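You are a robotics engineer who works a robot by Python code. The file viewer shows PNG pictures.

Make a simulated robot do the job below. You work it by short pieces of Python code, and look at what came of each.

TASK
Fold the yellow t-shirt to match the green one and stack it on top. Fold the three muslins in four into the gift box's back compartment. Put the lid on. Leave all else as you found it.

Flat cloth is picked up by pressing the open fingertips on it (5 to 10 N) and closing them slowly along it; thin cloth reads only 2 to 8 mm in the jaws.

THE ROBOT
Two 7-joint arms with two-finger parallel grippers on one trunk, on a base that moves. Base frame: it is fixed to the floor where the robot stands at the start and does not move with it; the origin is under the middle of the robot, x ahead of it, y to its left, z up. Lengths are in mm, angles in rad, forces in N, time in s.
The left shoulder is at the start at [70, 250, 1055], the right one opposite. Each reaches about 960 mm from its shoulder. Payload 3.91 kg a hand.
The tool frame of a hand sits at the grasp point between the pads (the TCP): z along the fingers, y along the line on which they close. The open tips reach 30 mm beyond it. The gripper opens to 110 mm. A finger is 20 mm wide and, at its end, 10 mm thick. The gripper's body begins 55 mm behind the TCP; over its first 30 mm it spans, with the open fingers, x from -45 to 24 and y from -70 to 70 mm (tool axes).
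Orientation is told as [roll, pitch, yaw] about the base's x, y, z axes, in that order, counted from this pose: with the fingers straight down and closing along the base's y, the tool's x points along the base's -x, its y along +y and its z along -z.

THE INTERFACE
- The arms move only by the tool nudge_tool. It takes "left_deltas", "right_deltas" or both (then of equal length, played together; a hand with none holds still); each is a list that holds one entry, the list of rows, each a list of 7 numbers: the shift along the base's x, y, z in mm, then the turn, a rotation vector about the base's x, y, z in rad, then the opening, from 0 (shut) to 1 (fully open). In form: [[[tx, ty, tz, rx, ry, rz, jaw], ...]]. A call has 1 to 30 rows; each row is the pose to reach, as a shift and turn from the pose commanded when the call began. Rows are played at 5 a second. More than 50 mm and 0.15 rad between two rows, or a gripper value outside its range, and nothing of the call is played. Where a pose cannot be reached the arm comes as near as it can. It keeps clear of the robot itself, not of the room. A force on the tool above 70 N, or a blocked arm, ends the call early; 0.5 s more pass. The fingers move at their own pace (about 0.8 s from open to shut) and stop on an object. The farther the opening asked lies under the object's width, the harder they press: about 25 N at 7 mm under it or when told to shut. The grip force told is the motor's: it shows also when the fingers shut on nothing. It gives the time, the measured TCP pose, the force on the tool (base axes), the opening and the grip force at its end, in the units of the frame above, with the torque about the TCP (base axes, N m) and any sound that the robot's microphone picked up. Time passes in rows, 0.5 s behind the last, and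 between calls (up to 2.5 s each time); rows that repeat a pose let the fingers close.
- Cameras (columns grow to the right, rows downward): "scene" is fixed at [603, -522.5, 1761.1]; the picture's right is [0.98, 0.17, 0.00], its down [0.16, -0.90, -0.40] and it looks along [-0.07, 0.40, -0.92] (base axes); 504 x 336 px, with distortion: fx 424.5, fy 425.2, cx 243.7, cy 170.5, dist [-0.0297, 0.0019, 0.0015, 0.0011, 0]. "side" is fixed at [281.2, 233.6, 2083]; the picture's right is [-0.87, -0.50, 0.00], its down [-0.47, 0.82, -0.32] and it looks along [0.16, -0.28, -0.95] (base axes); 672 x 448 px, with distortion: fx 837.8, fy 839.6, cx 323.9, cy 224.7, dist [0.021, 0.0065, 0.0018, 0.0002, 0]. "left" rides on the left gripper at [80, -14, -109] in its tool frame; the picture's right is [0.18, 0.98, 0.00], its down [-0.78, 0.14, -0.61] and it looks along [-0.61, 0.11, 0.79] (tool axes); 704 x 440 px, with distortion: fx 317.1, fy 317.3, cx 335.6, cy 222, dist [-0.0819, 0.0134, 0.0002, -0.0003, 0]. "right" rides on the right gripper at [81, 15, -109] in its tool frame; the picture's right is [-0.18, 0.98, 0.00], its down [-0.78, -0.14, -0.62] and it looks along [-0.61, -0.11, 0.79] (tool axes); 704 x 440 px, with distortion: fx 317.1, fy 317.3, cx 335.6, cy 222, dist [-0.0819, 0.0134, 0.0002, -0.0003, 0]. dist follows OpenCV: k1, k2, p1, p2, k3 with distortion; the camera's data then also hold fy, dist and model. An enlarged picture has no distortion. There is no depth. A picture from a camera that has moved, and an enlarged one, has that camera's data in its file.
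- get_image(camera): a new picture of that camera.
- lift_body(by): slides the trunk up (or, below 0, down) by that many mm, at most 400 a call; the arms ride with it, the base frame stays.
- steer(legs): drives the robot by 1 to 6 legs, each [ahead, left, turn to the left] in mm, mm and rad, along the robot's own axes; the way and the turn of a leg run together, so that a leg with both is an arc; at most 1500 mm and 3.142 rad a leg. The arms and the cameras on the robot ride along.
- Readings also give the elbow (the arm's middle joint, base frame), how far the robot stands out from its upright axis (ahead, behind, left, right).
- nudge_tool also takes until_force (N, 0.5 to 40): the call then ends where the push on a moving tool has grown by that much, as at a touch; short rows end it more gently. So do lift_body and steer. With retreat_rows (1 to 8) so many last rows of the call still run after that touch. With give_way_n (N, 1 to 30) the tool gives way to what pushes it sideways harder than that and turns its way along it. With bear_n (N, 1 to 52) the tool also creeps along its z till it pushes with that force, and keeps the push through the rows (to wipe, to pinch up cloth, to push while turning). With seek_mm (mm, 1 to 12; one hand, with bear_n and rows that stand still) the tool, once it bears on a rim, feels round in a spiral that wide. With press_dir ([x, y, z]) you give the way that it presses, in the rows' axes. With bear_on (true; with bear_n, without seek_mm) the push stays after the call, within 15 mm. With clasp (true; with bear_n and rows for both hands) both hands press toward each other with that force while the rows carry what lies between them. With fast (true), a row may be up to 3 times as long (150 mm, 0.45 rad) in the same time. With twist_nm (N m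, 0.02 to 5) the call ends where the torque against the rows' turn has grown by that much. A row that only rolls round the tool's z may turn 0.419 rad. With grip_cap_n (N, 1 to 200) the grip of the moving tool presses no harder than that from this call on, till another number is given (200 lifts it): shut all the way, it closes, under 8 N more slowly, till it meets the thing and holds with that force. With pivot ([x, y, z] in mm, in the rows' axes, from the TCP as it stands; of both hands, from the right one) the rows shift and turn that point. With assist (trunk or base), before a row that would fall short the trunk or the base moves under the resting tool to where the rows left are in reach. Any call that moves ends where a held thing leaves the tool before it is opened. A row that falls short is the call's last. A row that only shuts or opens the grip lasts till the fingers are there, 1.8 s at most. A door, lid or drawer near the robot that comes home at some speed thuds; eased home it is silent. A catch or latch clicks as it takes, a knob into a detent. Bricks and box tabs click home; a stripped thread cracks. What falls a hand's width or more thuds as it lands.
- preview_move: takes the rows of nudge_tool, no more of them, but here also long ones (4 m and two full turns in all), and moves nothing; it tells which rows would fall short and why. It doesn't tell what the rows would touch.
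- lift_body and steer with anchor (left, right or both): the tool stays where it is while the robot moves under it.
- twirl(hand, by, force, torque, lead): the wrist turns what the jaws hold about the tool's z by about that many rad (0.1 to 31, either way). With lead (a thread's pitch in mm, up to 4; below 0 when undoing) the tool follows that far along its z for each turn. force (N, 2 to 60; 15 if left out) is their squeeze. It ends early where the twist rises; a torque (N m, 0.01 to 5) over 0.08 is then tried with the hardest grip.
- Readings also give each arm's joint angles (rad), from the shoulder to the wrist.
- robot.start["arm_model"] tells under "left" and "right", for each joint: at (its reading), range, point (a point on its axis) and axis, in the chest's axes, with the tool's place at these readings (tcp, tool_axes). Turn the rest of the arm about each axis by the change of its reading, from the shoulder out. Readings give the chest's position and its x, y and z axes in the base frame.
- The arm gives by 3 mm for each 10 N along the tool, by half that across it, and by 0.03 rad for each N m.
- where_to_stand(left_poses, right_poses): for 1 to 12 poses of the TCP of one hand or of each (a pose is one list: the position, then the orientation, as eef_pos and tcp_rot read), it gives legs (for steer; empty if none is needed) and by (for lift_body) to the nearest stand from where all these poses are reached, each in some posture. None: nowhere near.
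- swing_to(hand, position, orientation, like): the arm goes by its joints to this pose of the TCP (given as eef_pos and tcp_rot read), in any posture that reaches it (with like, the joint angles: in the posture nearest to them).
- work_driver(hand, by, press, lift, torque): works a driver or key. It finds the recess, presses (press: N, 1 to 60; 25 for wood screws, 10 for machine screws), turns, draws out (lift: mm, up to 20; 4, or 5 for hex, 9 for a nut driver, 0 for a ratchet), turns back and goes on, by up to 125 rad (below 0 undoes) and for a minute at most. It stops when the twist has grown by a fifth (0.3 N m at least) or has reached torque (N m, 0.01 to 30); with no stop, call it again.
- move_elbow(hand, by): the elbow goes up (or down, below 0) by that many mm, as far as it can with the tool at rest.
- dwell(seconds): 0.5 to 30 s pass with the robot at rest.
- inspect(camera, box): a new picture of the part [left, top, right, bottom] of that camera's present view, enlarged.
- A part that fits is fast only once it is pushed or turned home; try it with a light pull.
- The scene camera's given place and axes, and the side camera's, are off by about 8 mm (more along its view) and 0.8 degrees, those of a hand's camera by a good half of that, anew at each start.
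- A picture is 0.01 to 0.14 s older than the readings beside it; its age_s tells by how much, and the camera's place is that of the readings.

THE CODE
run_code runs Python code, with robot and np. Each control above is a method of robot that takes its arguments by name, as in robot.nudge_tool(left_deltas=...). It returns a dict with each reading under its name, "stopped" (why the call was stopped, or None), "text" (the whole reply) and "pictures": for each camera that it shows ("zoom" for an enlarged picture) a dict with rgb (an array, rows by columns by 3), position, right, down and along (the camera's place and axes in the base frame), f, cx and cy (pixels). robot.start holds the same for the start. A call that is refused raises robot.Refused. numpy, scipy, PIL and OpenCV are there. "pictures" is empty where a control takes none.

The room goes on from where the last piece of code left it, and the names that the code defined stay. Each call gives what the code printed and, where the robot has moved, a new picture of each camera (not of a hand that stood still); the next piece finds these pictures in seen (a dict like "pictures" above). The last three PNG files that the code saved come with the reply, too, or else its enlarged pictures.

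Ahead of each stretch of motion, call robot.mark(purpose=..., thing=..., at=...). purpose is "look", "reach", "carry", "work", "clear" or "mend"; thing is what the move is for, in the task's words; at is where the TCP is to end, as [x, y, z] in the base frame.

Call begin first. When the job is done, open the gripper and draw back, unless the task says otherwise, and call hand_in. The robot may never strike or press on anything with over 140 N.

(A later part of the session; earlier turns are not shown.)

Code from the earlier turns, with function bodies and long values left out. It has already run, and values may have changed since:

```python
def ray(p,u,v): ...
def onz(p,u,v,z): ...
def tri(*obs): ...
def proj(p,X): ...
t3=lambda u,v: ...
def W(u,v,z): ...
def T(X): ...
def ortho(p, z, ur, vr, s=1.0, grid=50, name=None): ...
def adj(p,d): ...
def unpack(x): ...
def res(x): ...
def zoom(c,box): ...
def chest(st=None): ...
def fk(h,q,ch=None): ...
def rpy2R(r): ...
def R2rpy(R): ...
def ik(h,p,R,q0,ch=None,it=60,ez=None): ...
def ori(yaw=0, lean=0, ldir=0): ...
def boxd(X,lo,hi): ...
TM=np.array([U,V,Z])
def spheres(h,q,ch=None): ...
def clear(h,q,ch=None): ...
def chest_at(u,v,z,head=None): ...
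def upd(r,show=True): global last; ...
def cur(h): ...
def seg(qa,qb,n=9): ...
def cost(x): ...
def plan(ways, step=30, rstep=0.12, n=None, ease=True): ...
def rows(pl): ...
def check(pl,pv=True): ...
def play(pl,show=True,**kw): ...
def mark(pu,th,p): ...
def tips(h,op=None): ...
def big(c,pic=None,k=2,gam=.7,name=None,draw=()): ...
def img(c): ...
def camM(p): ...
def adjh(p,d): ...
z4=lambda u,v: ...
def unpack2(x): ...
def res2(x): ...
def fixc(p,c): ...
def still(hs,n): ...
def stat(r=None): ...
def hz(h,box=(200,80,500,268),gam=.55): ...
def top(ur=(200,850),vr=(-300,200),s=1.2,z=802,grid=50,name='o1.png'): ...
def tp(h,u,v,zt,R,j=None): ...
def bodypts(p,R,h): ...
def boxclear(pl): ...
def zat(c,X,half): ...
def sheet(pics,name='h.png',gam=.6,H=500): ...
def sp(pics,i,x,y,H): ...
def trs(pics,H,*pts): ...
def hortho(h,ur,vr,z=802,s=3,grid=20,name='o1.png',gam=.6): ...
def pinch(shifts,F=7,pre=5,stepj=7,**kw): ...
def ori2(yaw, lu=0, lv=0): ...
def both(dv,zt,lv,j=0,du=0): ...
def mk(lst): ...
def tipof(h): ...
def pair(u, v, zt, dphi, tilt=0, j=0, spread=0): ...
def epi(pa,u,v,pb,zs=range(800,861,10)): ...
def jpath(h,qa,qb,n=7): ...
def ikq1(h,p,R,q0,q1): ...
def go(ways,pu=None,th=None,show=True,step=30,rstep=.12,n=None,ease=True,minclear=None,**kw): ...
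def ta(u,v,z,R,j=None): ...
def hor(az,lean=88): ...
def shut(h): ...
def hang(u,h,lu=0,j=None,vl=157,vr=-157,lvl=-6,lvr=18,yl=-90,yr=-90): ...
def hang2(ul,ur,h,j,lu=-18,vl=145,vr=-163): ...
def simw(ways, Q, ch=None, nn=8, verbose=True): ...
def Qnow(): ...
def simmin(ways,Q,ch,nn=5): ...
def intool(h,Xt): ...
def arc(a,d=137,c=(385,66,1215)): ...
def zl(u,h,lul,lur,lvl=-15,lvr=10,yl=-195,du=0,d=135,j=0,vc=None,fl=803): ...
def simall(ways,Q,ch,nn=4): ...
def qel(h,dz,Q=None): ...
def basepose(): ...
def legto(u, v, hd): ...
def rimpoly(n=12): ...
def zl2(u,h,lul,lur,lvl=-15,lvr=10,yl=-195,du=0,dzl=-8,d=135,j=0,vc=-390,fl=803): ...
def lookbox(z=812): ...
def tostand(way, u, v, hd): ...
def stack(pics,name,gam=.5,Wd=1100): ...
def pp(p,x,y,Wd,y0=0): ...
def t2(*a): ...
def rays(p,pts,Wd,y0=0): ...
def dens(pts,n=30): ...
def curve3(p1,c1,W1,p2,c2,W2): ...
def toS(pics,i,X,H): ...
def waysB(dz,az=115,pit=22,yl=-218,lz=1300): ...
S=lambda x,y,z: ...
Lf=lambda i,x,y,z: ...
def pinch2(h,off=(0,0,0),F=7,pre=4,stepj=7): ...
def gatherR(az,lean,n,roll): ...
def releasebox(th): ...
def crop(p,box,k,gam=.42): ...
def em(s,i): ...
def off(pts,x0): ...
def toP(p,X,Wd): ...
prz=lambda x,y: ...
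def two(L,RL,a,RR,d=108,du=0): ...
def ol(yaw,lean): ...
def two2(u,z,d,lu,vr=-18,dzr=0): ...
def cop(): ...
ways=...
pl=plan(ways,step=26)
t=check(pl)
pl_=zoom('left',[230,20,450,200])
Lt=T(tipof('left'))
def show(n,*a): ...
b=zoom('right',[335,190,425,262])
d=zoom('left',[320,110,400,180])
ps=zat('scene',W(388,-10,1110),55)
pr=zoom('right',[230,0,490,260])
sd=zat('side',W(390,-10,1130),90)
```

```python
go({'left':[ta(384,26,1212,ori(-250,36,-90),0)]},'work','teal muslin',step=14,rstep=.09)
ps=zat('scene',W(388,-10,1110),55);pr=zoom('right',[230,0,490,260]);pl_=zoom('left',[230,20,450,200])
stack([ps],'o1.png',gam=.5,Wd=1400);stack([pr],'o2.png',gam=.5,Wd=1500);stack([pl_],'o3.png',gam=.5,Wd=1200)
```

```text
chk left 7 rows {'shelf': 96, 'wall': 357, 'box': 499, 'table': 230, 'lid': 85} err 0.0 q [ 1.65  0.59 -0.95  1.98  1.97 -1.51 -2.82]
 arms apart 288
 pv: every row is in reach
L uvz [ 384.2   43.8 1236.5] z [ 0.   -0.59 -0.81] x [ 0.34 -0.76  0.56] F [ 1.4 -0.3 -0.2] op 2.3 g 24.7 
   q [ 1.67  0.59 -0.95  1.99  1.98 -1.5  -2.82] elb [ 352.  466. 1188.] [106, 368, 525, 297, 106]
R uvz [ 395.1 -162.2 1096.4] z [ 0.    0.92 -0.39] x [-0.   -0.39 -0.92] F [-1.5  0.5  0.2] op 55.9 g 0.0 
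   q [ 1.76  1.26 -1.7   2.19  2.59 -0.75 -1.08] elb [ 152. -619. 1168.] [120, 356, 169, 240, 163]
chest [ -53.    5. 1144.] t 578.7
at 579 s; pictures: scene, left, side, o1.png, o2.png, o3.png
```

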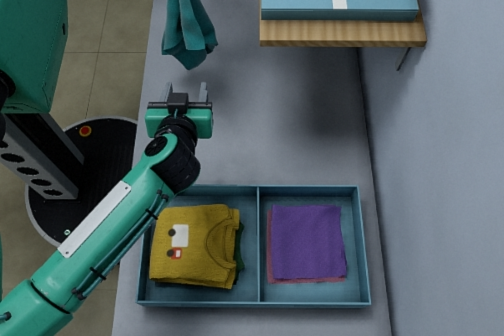

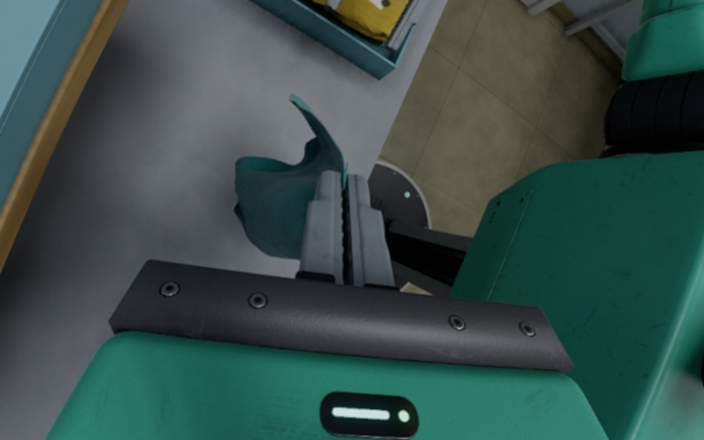

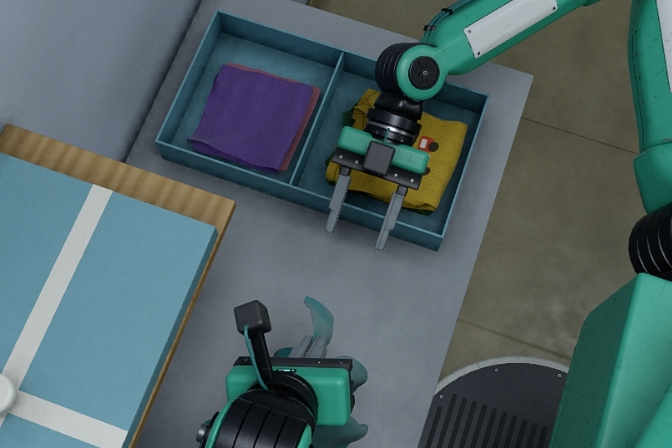

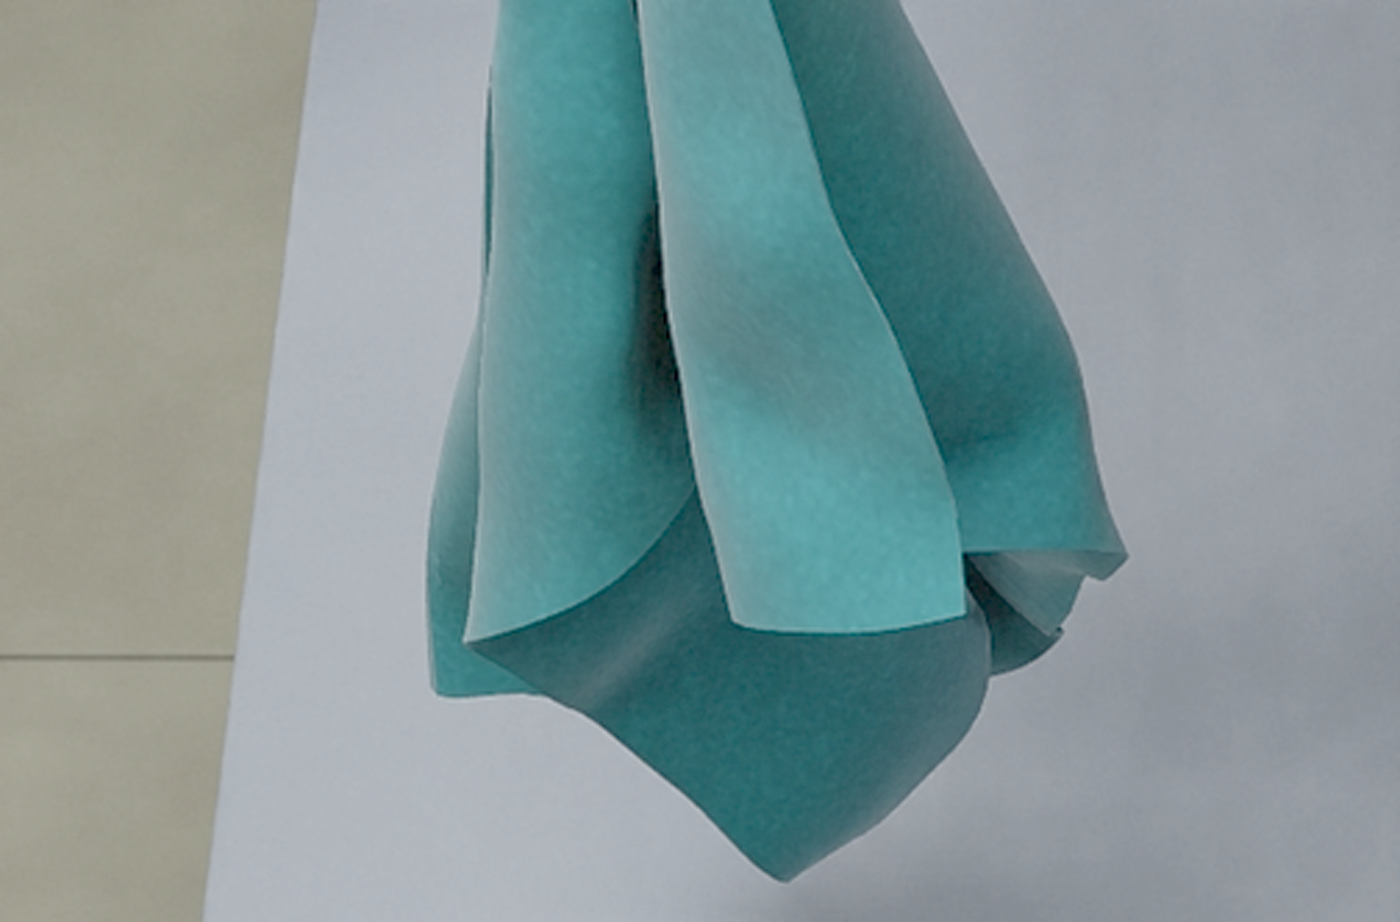

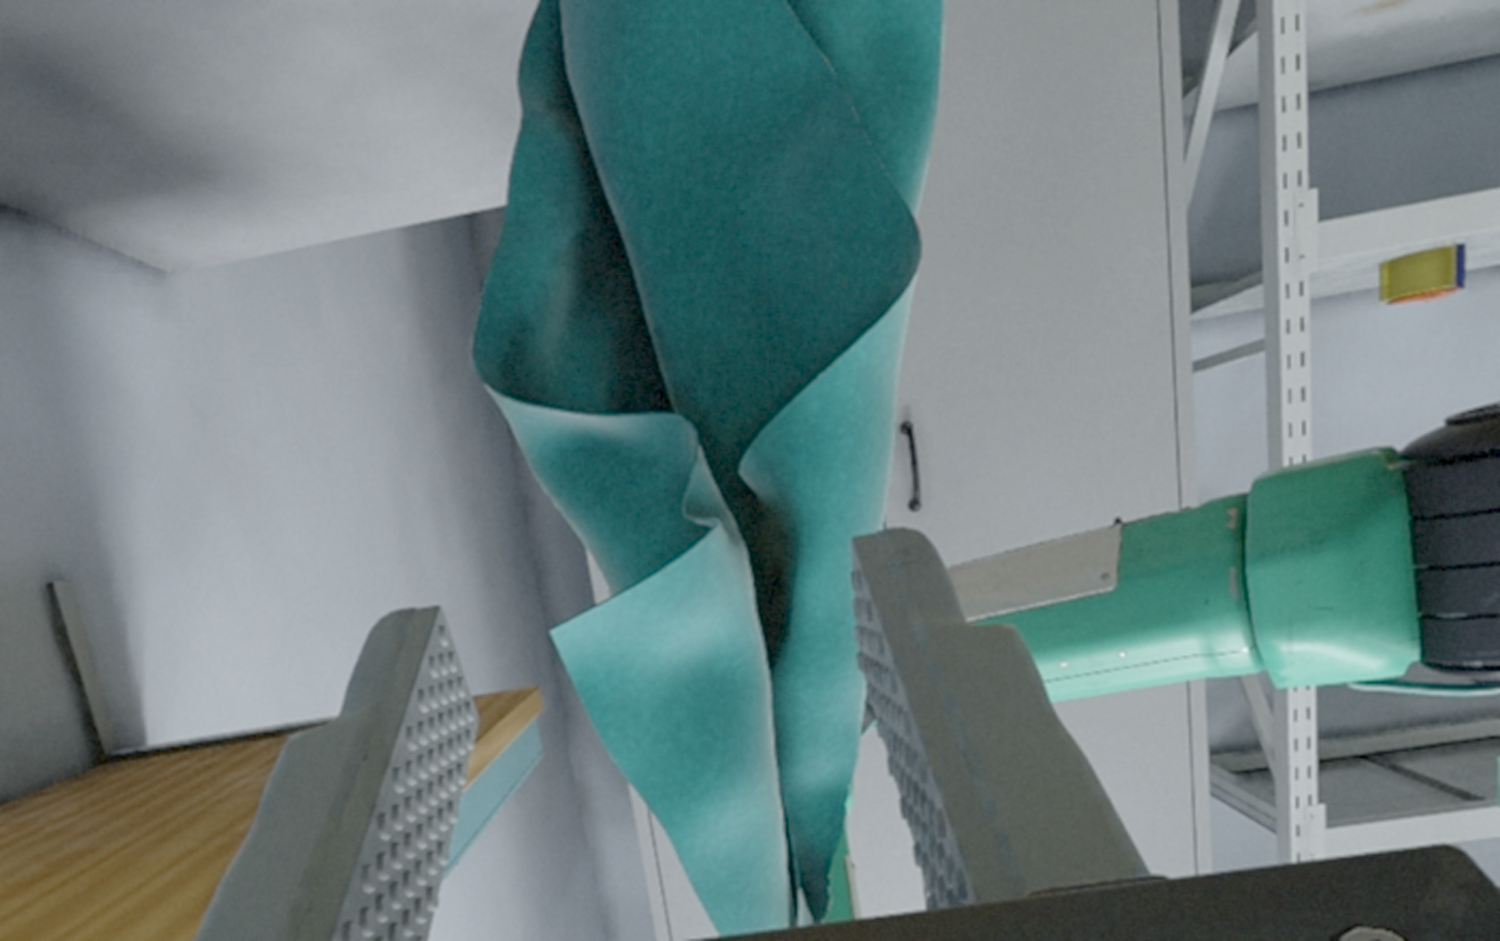

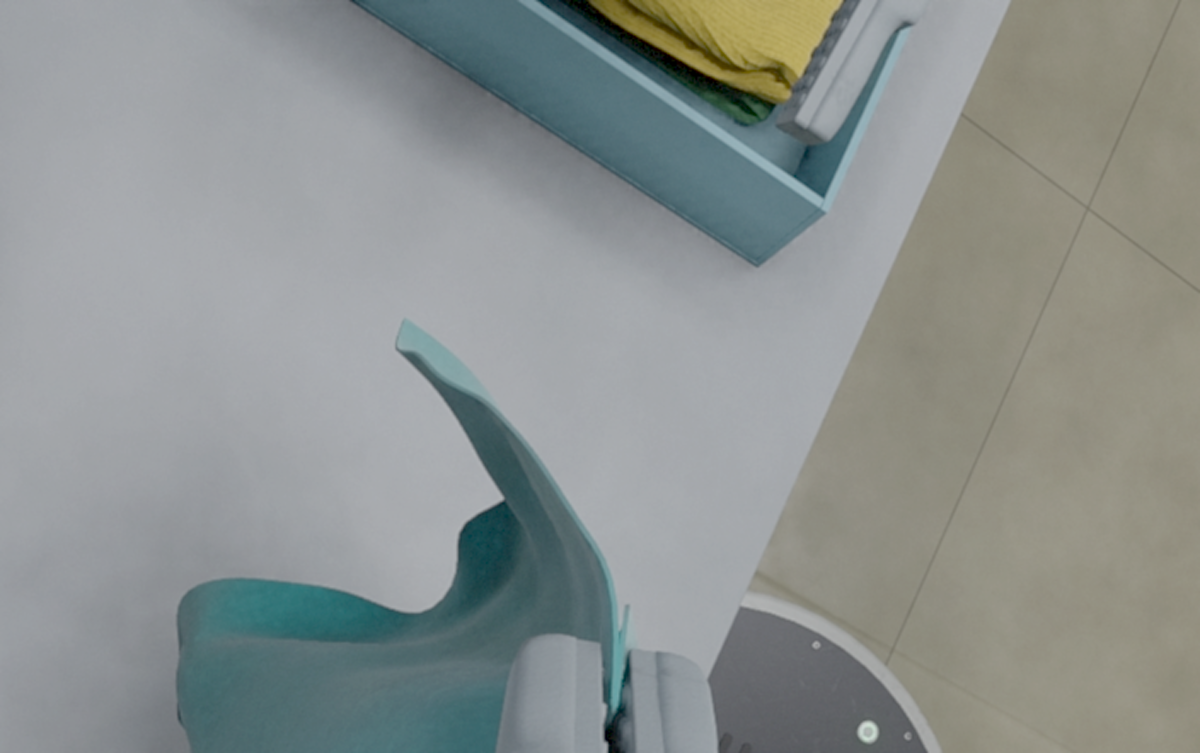

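```python
go({'left':[ta(382,20,1212,ori(-238,66,-90),0)],'right':[ta(372,-85,1088,ori(84,70,84),30)]},'mend','teal muslin',step=12,rstep=.1)
ps=zat('scene',W(380,-10,1110),45);pr=zoom('right',[230,0,490,260]);sd=zat('side',W(390,-10,1110),70)
stack([ps],'o1.png',gam=.5,Wd=1400);stack([pr],'o2.png',gam=.5,Wd=1500);stack([sd],'o3.png',gam=.5,Wd=1000)
```

```text
chk left 7 rows {'shelf': 92, 'wall': 356, 'box': 494, 'table': 219, 'lid': 83} err 0.0 q [ 1.34  0.75 -0.8   2.15  1.96 -1.03 -2.75]
 chk right 7 rows {'shelf': 112, 'wall': 355, 'box': 161, 'table': 232, 'lid': 148} err 0.0 q [ 1.8   1.21 -1.76  2.33  2.46 -0.47 -0.89]
 arms apart 263
 pv: every row is in reach
L uvz [ 381.8   47.6 1224.2] z [ 0.01 -0.91 -0.41] x [ 0.53 -0.34  0.78] F [ 1.3 -0.4 -1.4] op 2.3 g 25.5 
   q [ 1.34  0.75 -0.79  2.16  1.95 -1.04 -2.73] elb [ 311.  517. 1088.] [97, 360, 495, 218, 87]
R uvz [ 368.7 -112.2 1098.6] z [ 0.09  0.94 -0.34] x [-0.03 -0.34 -0.94] F [-1.6  0.1  0.3] op 31.5 g 0.1 
   q [ 1.81  1.21 -1.77  2.34  2.47 -0.47 -0.9 ] elb [ 167. -612. 1177.] [115, 388, 163, 234, 149]
chest [ -53.    5. 1143.] t 582.8
at 583 s; pictures: scene, right, left, side, o1.png, o2.png, o3.png
```

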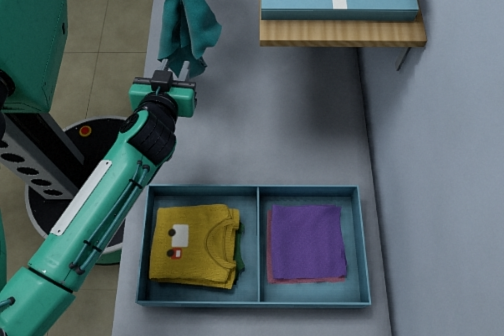

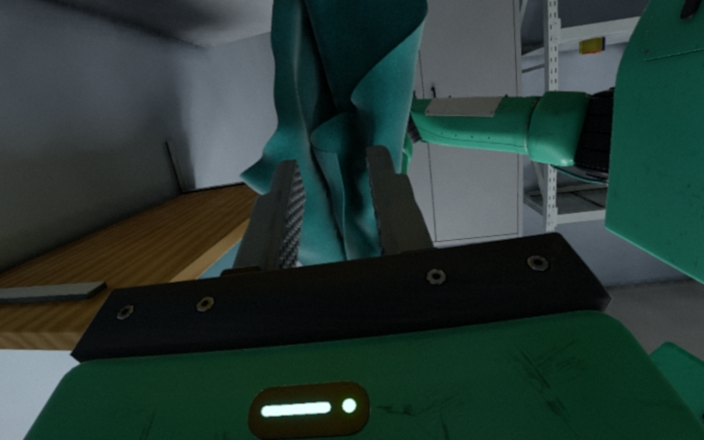

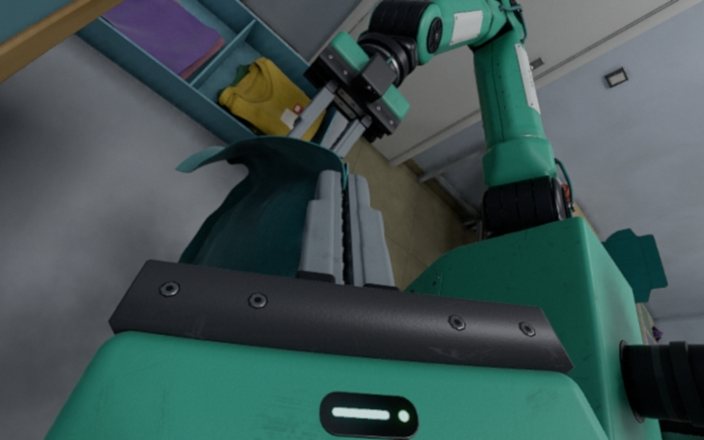

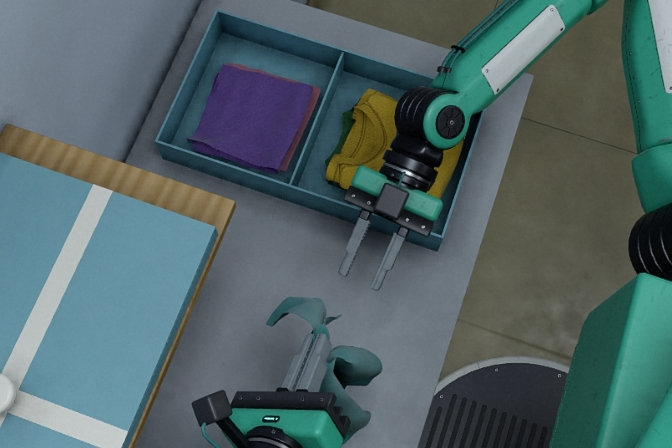

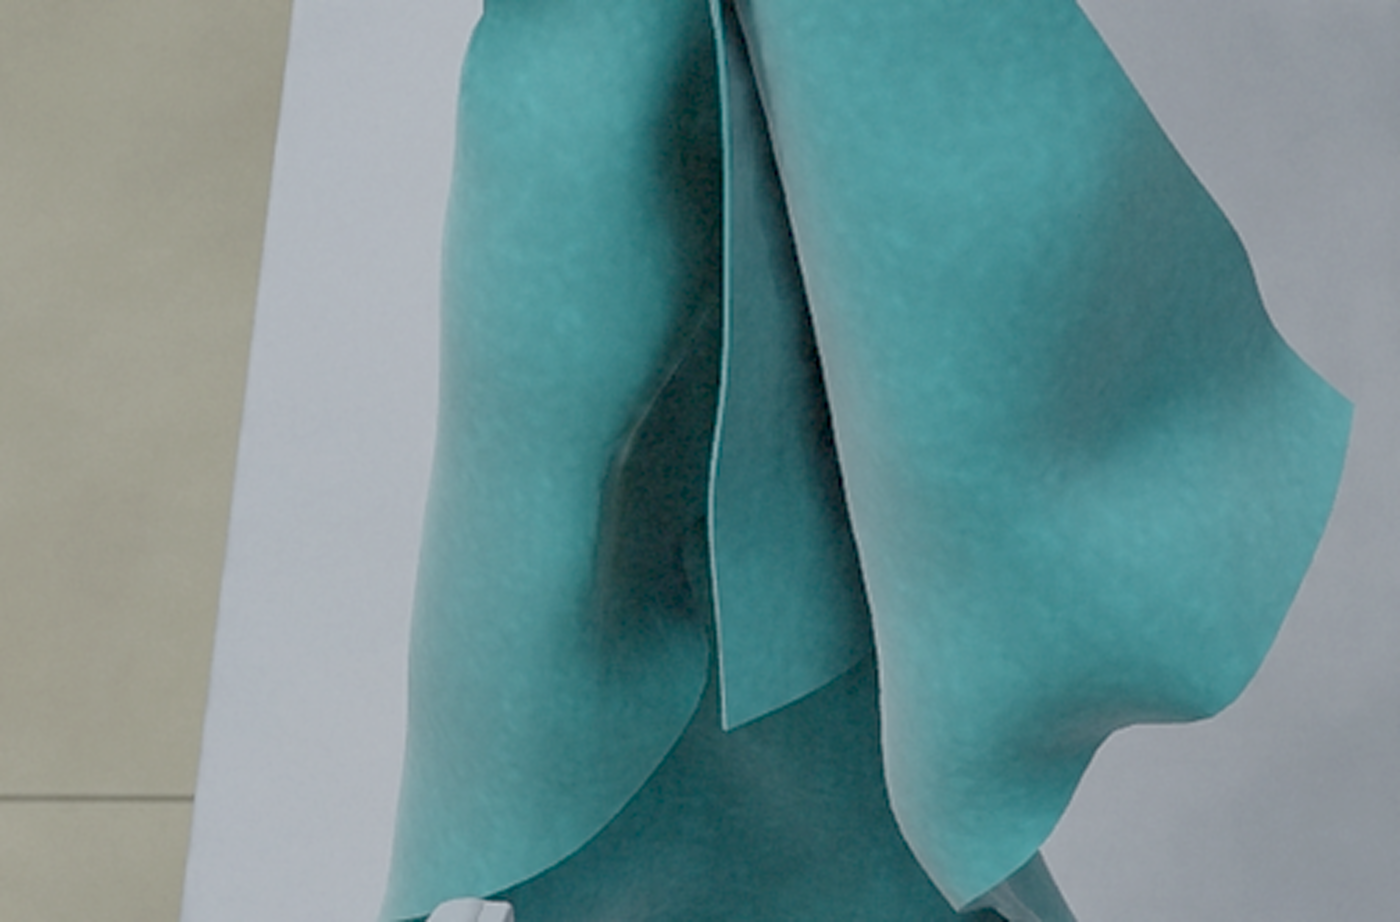

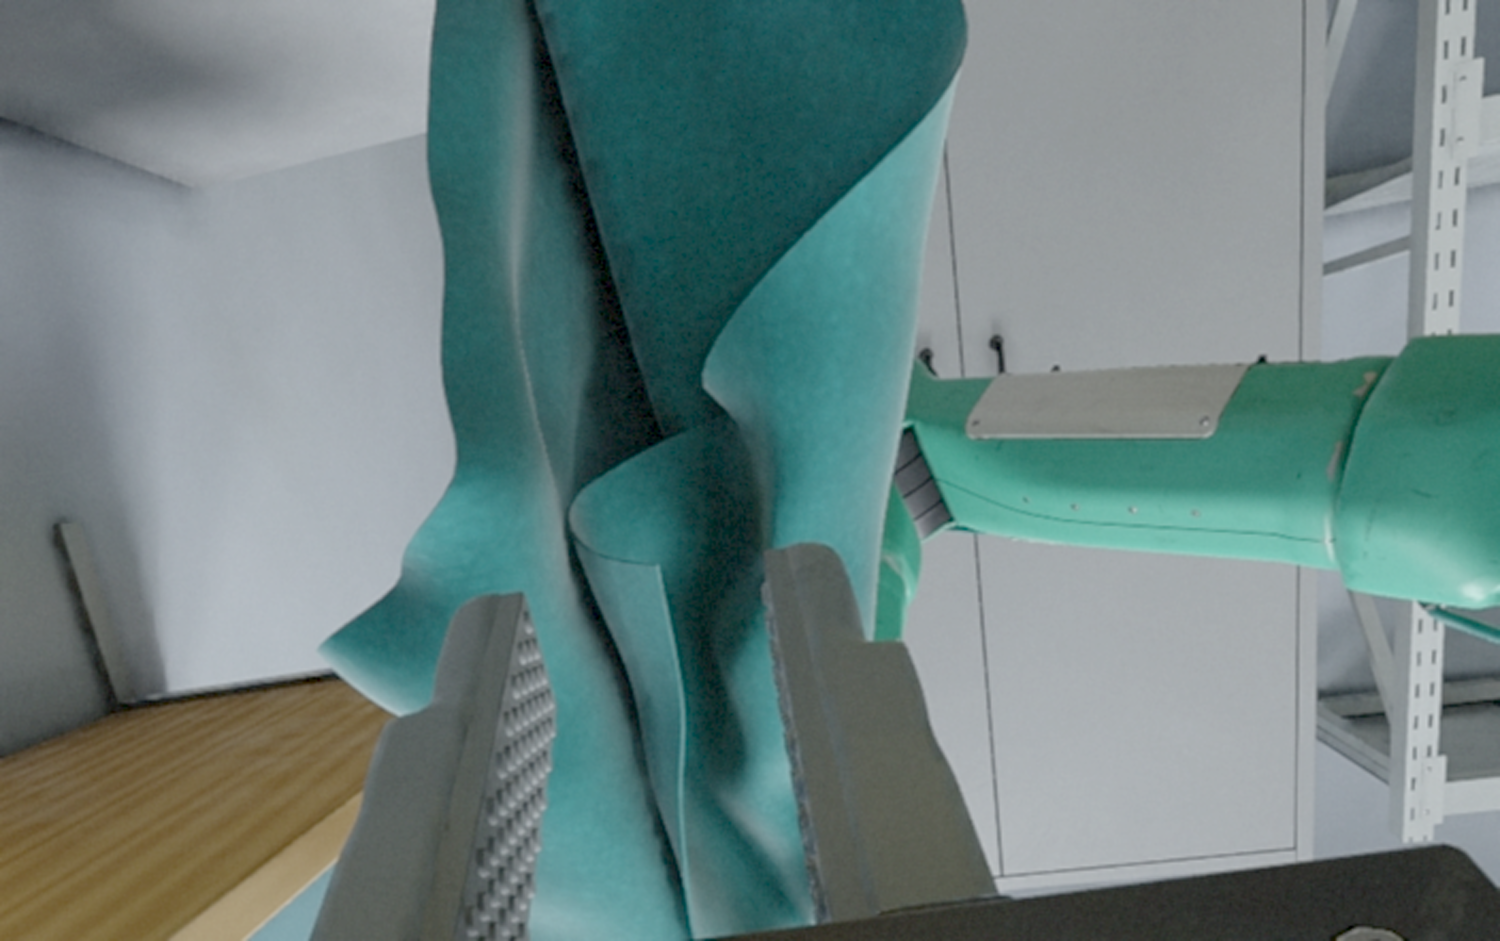

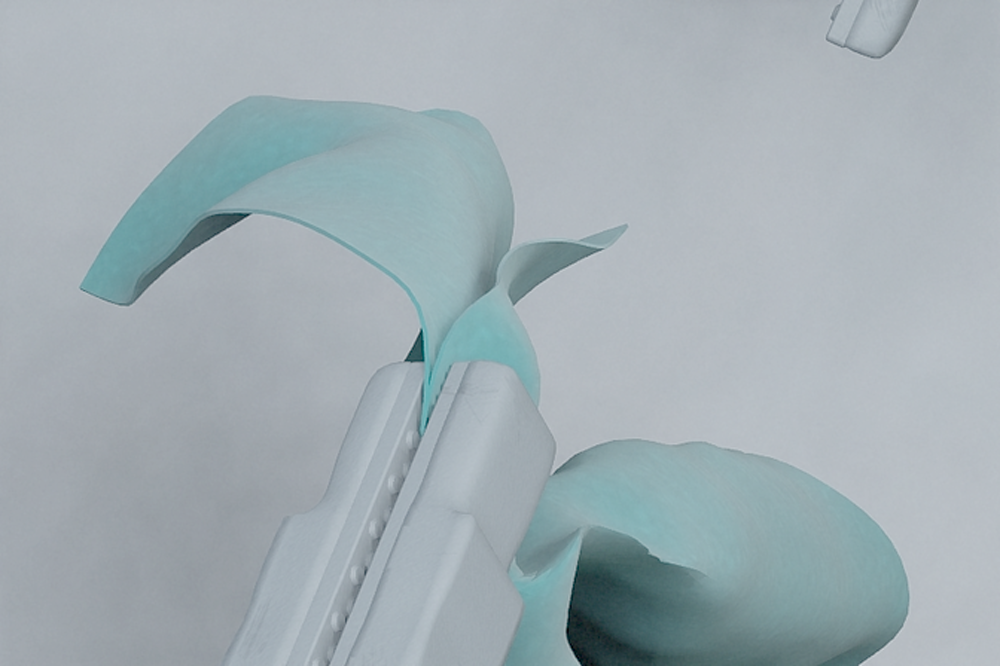

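```python
Lt=T(tipof('left'))
c2=show('c2',pp(ps,726,731,1400),pp(pr,659,566,1500));show('c2+side',pp(ps,726,731,1400),pp(pr,659,566,1500),pp(sd,628,226,1000))
c1=show('c1',pp(ps,1355,405,1400),pp(pr,317,650,1500));show('c1+side',pp(ps,1355,405,1400),pp(pr,317,650,1500),pp(sd,80,288,1000))
print('side2',[(X.round().astype(int).tolist(),round(e,1)) for X,e in curve3(ps,[(726,731),(770,708),(820,682),(860,658)],1400,pr,[(659,566),(620,562),(590,552),(572,530),(570,510)],1500)])
print('edge2',[(X.round().astype(int).tolist(),round(e,1)) for X,e in curve3(ps,[(726,731),(718,630),(711,520),(722,380),(726,250),(724,100),(712,0)],1400,sd,[(628,226),(612,238),(597,248),(570,241),(535,243),(510,255),(500,280),(470,305),(440,345)],1000)])
```

```text
c2 [ 378.4  -43.1 1082.8] [1.5, 1.5] 143.9
c2+side [ 378.3  -41.6 1082.2] [1.8, 1.6, 0.8] 143.8
c1 [ 464.3   -0.2 1094.4] [1.8, 1.8] 145.0
c1+side [ 463.1    1.5 1093.4] [0.5, 3.5, 3.1] 144.9
side2 [([380, -44, 1083], np.float64(0.0)), ([385, -39, 1082], np.float64(0.0)), ([391, -33, 1079], np.float64(0.0)), ([396, -24, 1074], np.float64(0.0))]
edge2 [([379, -40, 1079], np.float64(0.0)), ([380, -35, 1092], np.float64(0.0)), ([380, -30, 1107], np.float64(0.0)), ([384, -25, 1127], np.float64(0.0)), ([387, -19, 1144], np.float64(0.0)), ([389, -12, 1162], np.float64(0.0)), ([388, -6, 1172], np.float64(0.0))]
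at 583 s; pictures: none, as the robot has not moved
```

```python
az=72;Rc=ori(az,66,az);f=TM@Rc[:,2];cdir=np.array([np.sin(np.radians(az)),-np.cos(np.radians(az)),0])
E=np.array([379.5,-35,1098.])
r=go({'right':[ta(*(E-f*22-cdir*2),Rc,22),ta(*(E+f*2),Rc,18),ta(*(E+f*13+cdir*2),Rc,17)]},'reach','teal muslin',step=12,show=False)
if r: shut('right')
pr3=zoom('right',[250,60,430,220]);sd=zat('side',W(390,-25,1110),50);sheet([pr3,sd],H=600,gam=.5,name='o1.png')
```

```text
chk right 7 rows {'shelf': 99, 'wall': 389, 'box': 169, 'table': 240, 'lid': 117} err 0.0 q [ 2.5   0.75 -2.49  2.41  1.87  0.14  0.04]
 arms apart 186
 pv: every row is in reach
L uvz [ 381.4   48.2 1224.2] z [ 0.   -0.91 -0.41] x [ 0.53 -0.34  0.78] F [ 1.1 -0.1 -1.2] op 2.3 g 24.8 
   q [ 1.34  0.75 -0.79  2.16  1.95 -1.04 -2.73] elb [ 312.  517. 1089.] [98, 362, 496, 218, 89]
R uvz [ 377.7  -51.5 1104.6] z [ 0.28  0.87 -0.4 ] x [-0.13 -0.38 -0.91] F [-1.3  0.3  0.1] op 1.5 g 24.8 
   q [ 2.5   0.76 -2.49  2.42  1.9   0.14  0.01] elb [ 202. -513. 1372.] [102, 393, 191, 250, 119]
chest [ -53.    6. 1143.] t 588.0
at 588 s; pictures: scene, right, side, o1.png
```

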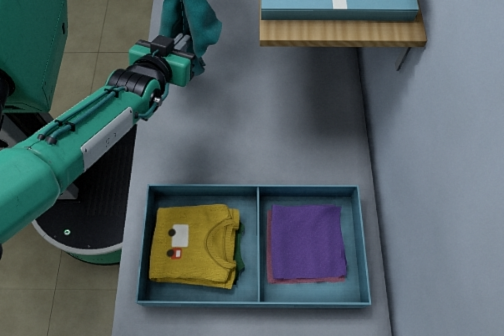

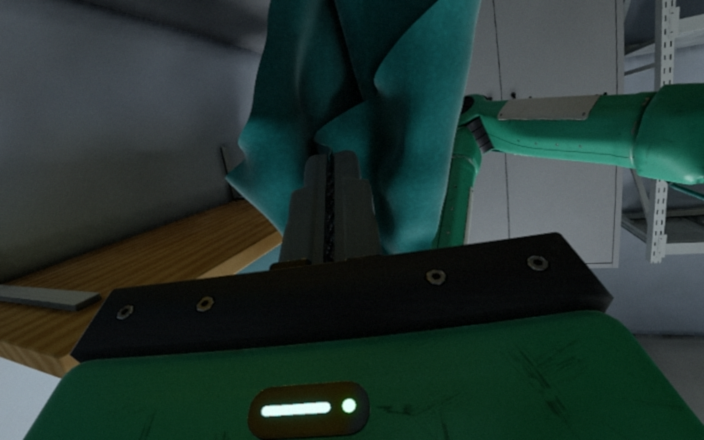

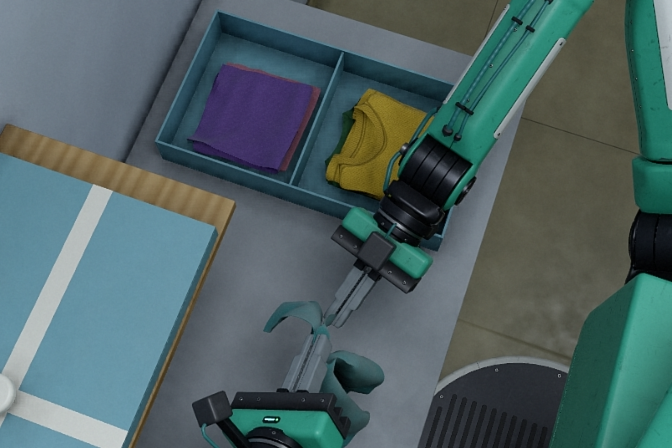

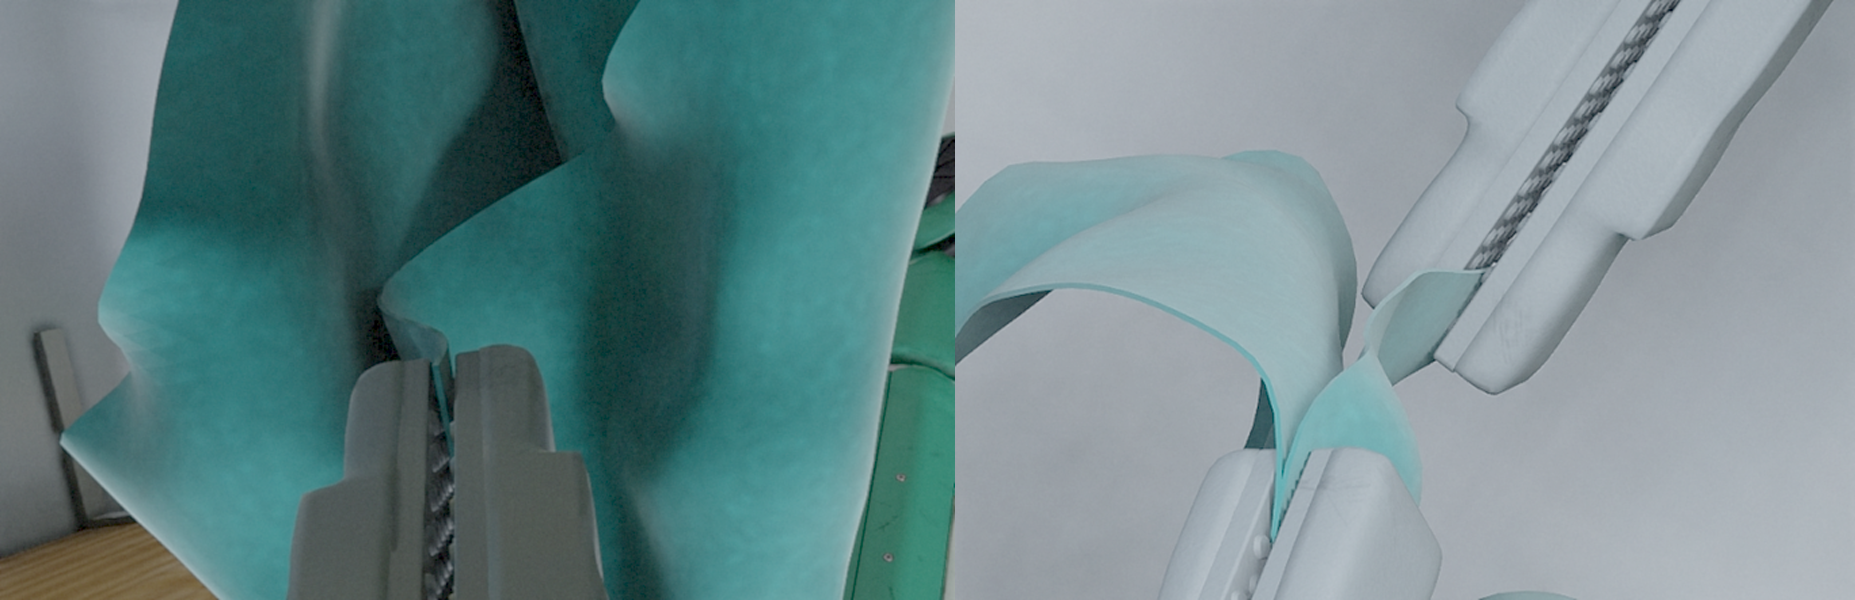

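```python
Lt=T(tipof('left'));Rt=T(tipof('right'));print(np.linalg.norm(Lt-Rt))
ways=mk([two((383,24,1212),ori(-240,52,-90),42,ori(80,56,80),128,du=-4),
 two((384,32,1212),ori(-242,34,-88),66,ori(86,40,86),130,du=-8),
 two((385,38,1212),ori(-242,20,-82),48,ori(86,50,86),129,du=-12),
 two((385,40,1212),ori(-242,14,-78),27,ori(86,64,86),128,du=-14)])
go(ways,'work','teal muslin',step=16,rstep=.1)
ps=zat('scene',W(380,-5,1110),45);pr=zoom('right',[230,0,490,260]);pl_=zoom('left',[230,20,450,200])
stack([ps],'o1.png',gam=.5,Wd=1400);stack([pr],'o2.png',gam=.5,Wd=1500);stack([pl_],'o3.png',gam=.5,Wd=1200)
```

```text
128.19817676895678
 chk left 14 rows {'shelf': 95, 'wall': 356, 'box': 497, 'table': 224, 'lid': 84} err 0.0 q [ 1.85  0.47 -1.11  1.88  1.98 -1.79 -2.66]
 chk right 14 rows {'shelf': 89, 'wall': 375, 'box': 194, 'table': 255, 'lid': 101} err 0.0 q [ 1.92  0.98 -1.8   2.31  2.22 -0.42 -0.52]
 arms apart 154
 pv: every row is in reach
L uvz [ 384.    46.3 1241.2] z [ 0.05 -0.24 -0.97] x [ 0.46 -0.86  0.23] F [ 0.9 -0.  -0.7] op 2.3 g 25.0 
   q [ 1.85  0.47 -1.09  1.89  1.98 -1.8  -2.64] elb [ 362.  418. 1253.] [111, 370, 512, 319, 103]
R uvz [ 369.2  -43.8 1110.8] z [ 0.07  0.89 -0.44] x [-0.03 -0.44 -0.9 ] F [-1.2  0.3  0.4] op 1.5 g 24.9 
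   q [ 1.97  0.97 -1.84  2.32  2.22 -0.4  -0.52] elb [ 237. -563. 1233.] [95, 387, 202, 262, 105]
chest [ -53.    5. 1144.] t 591.9
at 592 s; pictures: scene, right, left, side, o1.png, o2.png, o3.png
```

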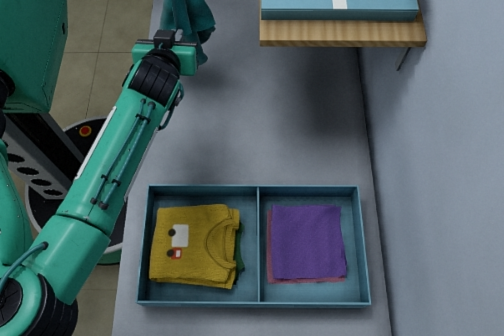

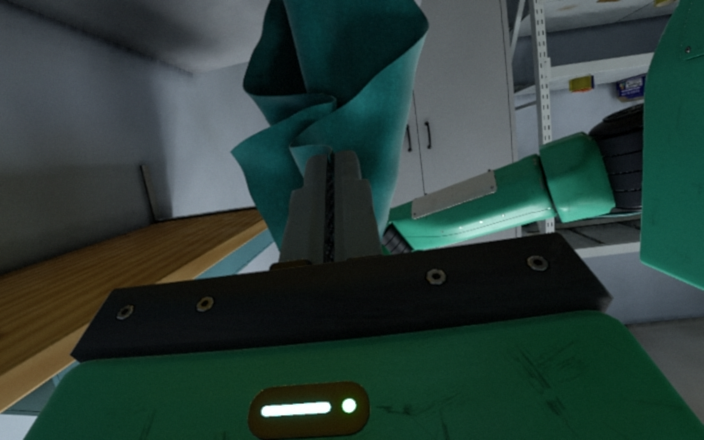

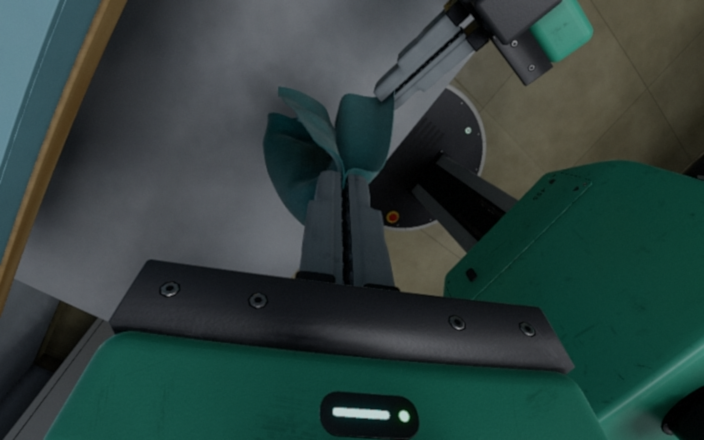

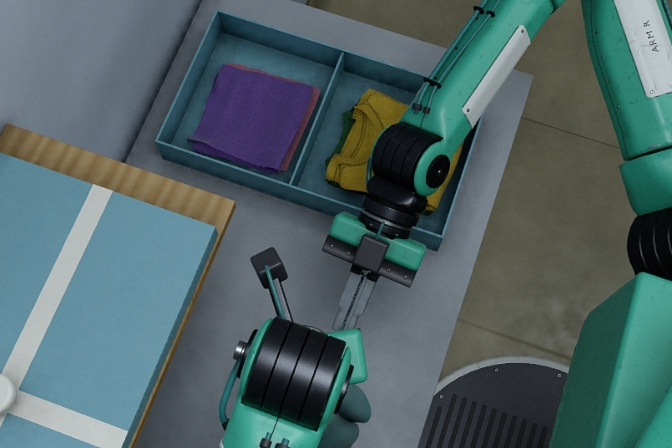

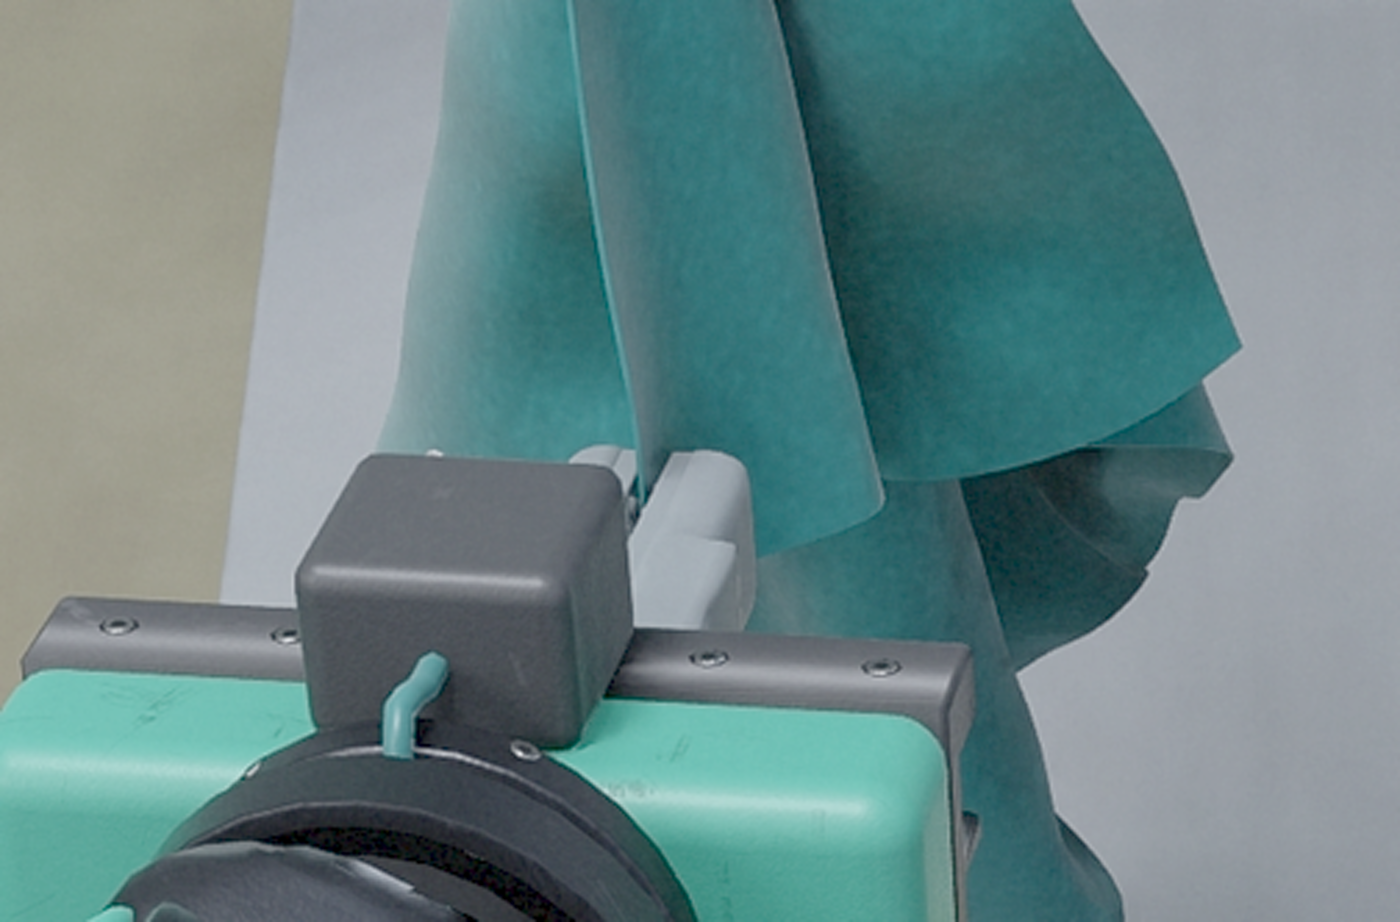

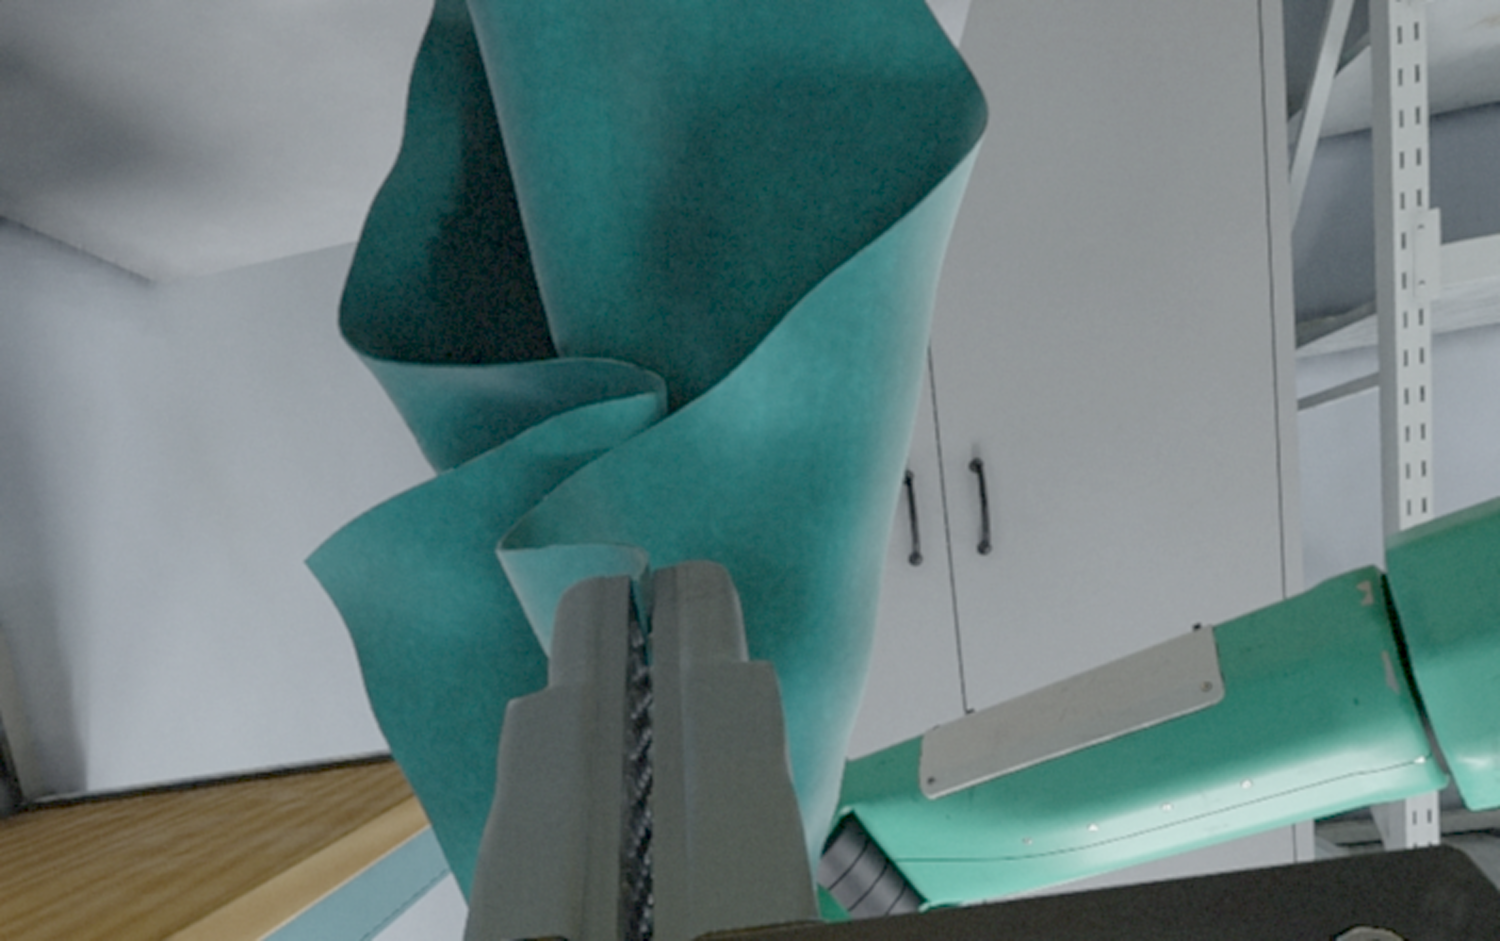

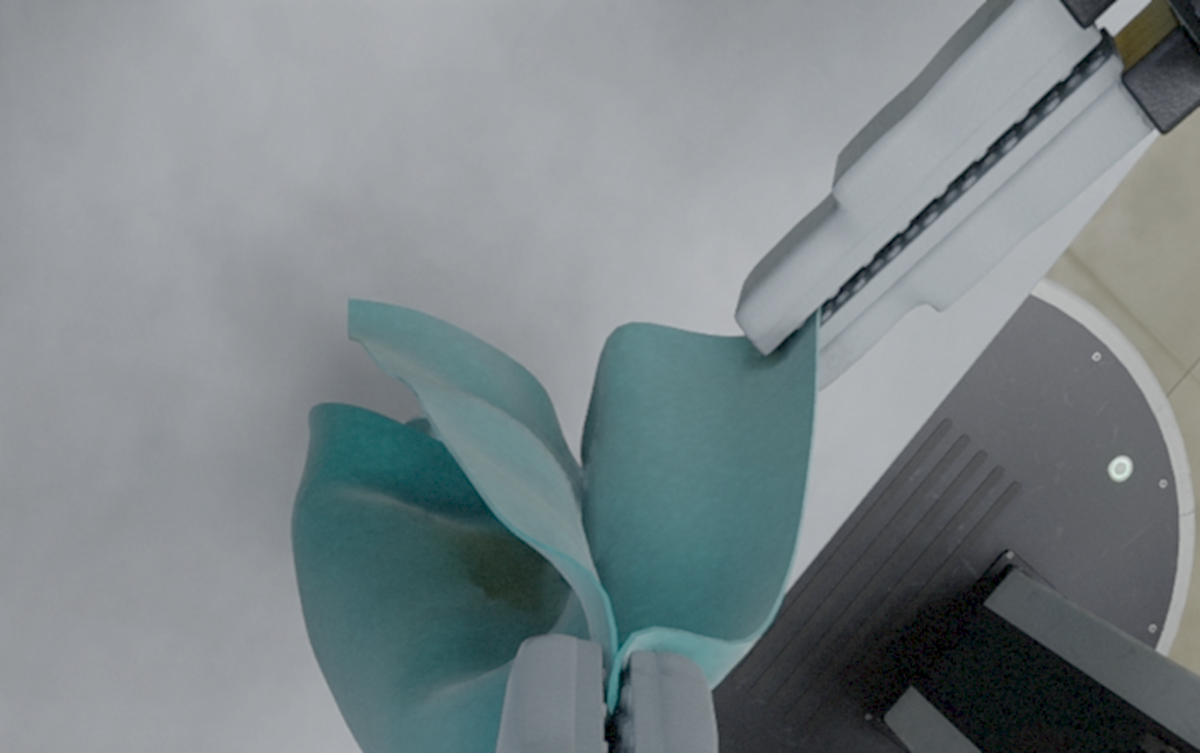

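```python
Lt=T(tipof('left'))
c1=show('c1',pp(ps,1241,347,1400),pp(pr,305,562,1500),pp(pl_,349,299,1200))
show('bend2',pp(ps,883,505,1400),pp(pr,497,549,1500))
print('side1',[(X.round().astype(int).tolist(),round(e,1)) for X,e in curve3(ps,[(1241,347),(1170,400),(1090,443),(1000,473),(900,481)],1400,pr,[(305,562),(360,515),(440,472),(520,435),(600,402),(660,392)],1500)])
print('edge1',[(X.round().astype(int).tolist(),round(e,1)) for X,e in curve3(ps,[(1241,347),(1205,255),(1165,145),(1075,0)],1400,pr,[(305,562),(345,630),(375,720),(420,810),(465,900)],1500)])
for L,az in [((335,20,1212),112),((335,0,1212),118),((320,0,1212),122)]:
    L=np.array(L,float);R=L+np.array([46,-47,-112])
    ways={'left':[ta(*L,ori(-244,16,-80),0)],'right':[ta(*R,ori(az,66,az),0)]};simw(ways,Qnow())
```

```text
c1 [ 442.    26.9 1077.2] [3.7, 1.7, 2.4] 146.8
bend2 [ 396.7   -3.5 1081.9] [2.0, 2.0] 137.5
side1 [([445, 29, 1075], np.float64(4.3)), ([436, 17, 1078], np.float64(0.7)), ([425, 14, 1074], np.float64(0.0)), ([412, 12, 1070], np.float64(0.1)), ([398, 14, 1066], np.float64(0.0))]
edge1 [([445, 29, 1075], np.float64(4.3)), ([441, 36, 1085], np.float64(0.0)), ([437, 35, 1106], np.float64(0.0)), ([428, 32, 1134], np.float64(0.0))]
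0 l [111, 375, 503, 319, 102] e 0 elb [ 365.  409. 1259.] q [ 1.86  0.44 -1.06  1.99  2.02 -1.74 -2.54] apart 161
0 r [46, 313, 195, 256, 55] e 0 elb [ 283. -540. 1162.] q [ 1.63  0.87 -1.52  2.01  2.62 -0.93 -1.13] apart 161
0 l [109, 375, 493, 319, 98] e 0 elb [ 371.  391. 1263.] q [ 1.87  0.39 -1.07  1.97  2.   -1.73 -2.53] apart 161
0 r [39, 294, 191, 256, 55] e 0 elb [ 283. -540. 1157.] q [ 1.62  0.87 -1.5   1.95  2.67 -1.08 -1.22] apart 161
0 l [111, 377, 493, 319, 100] e 0 elb [ 369.  390. 1267.] q [ 1.88  0.39 -1.07  2.    2.02 -1.72 -2.49] apart 161
0 r [50, 297, 192, 256, 63] e 0 elb [ 287. -537. 1156.] q [ 1.61  0.86 -1.5   1.96  2.69 -1.12 -1.25] apart 161
at 592 s; pictures: none, as the robot has not moved
```

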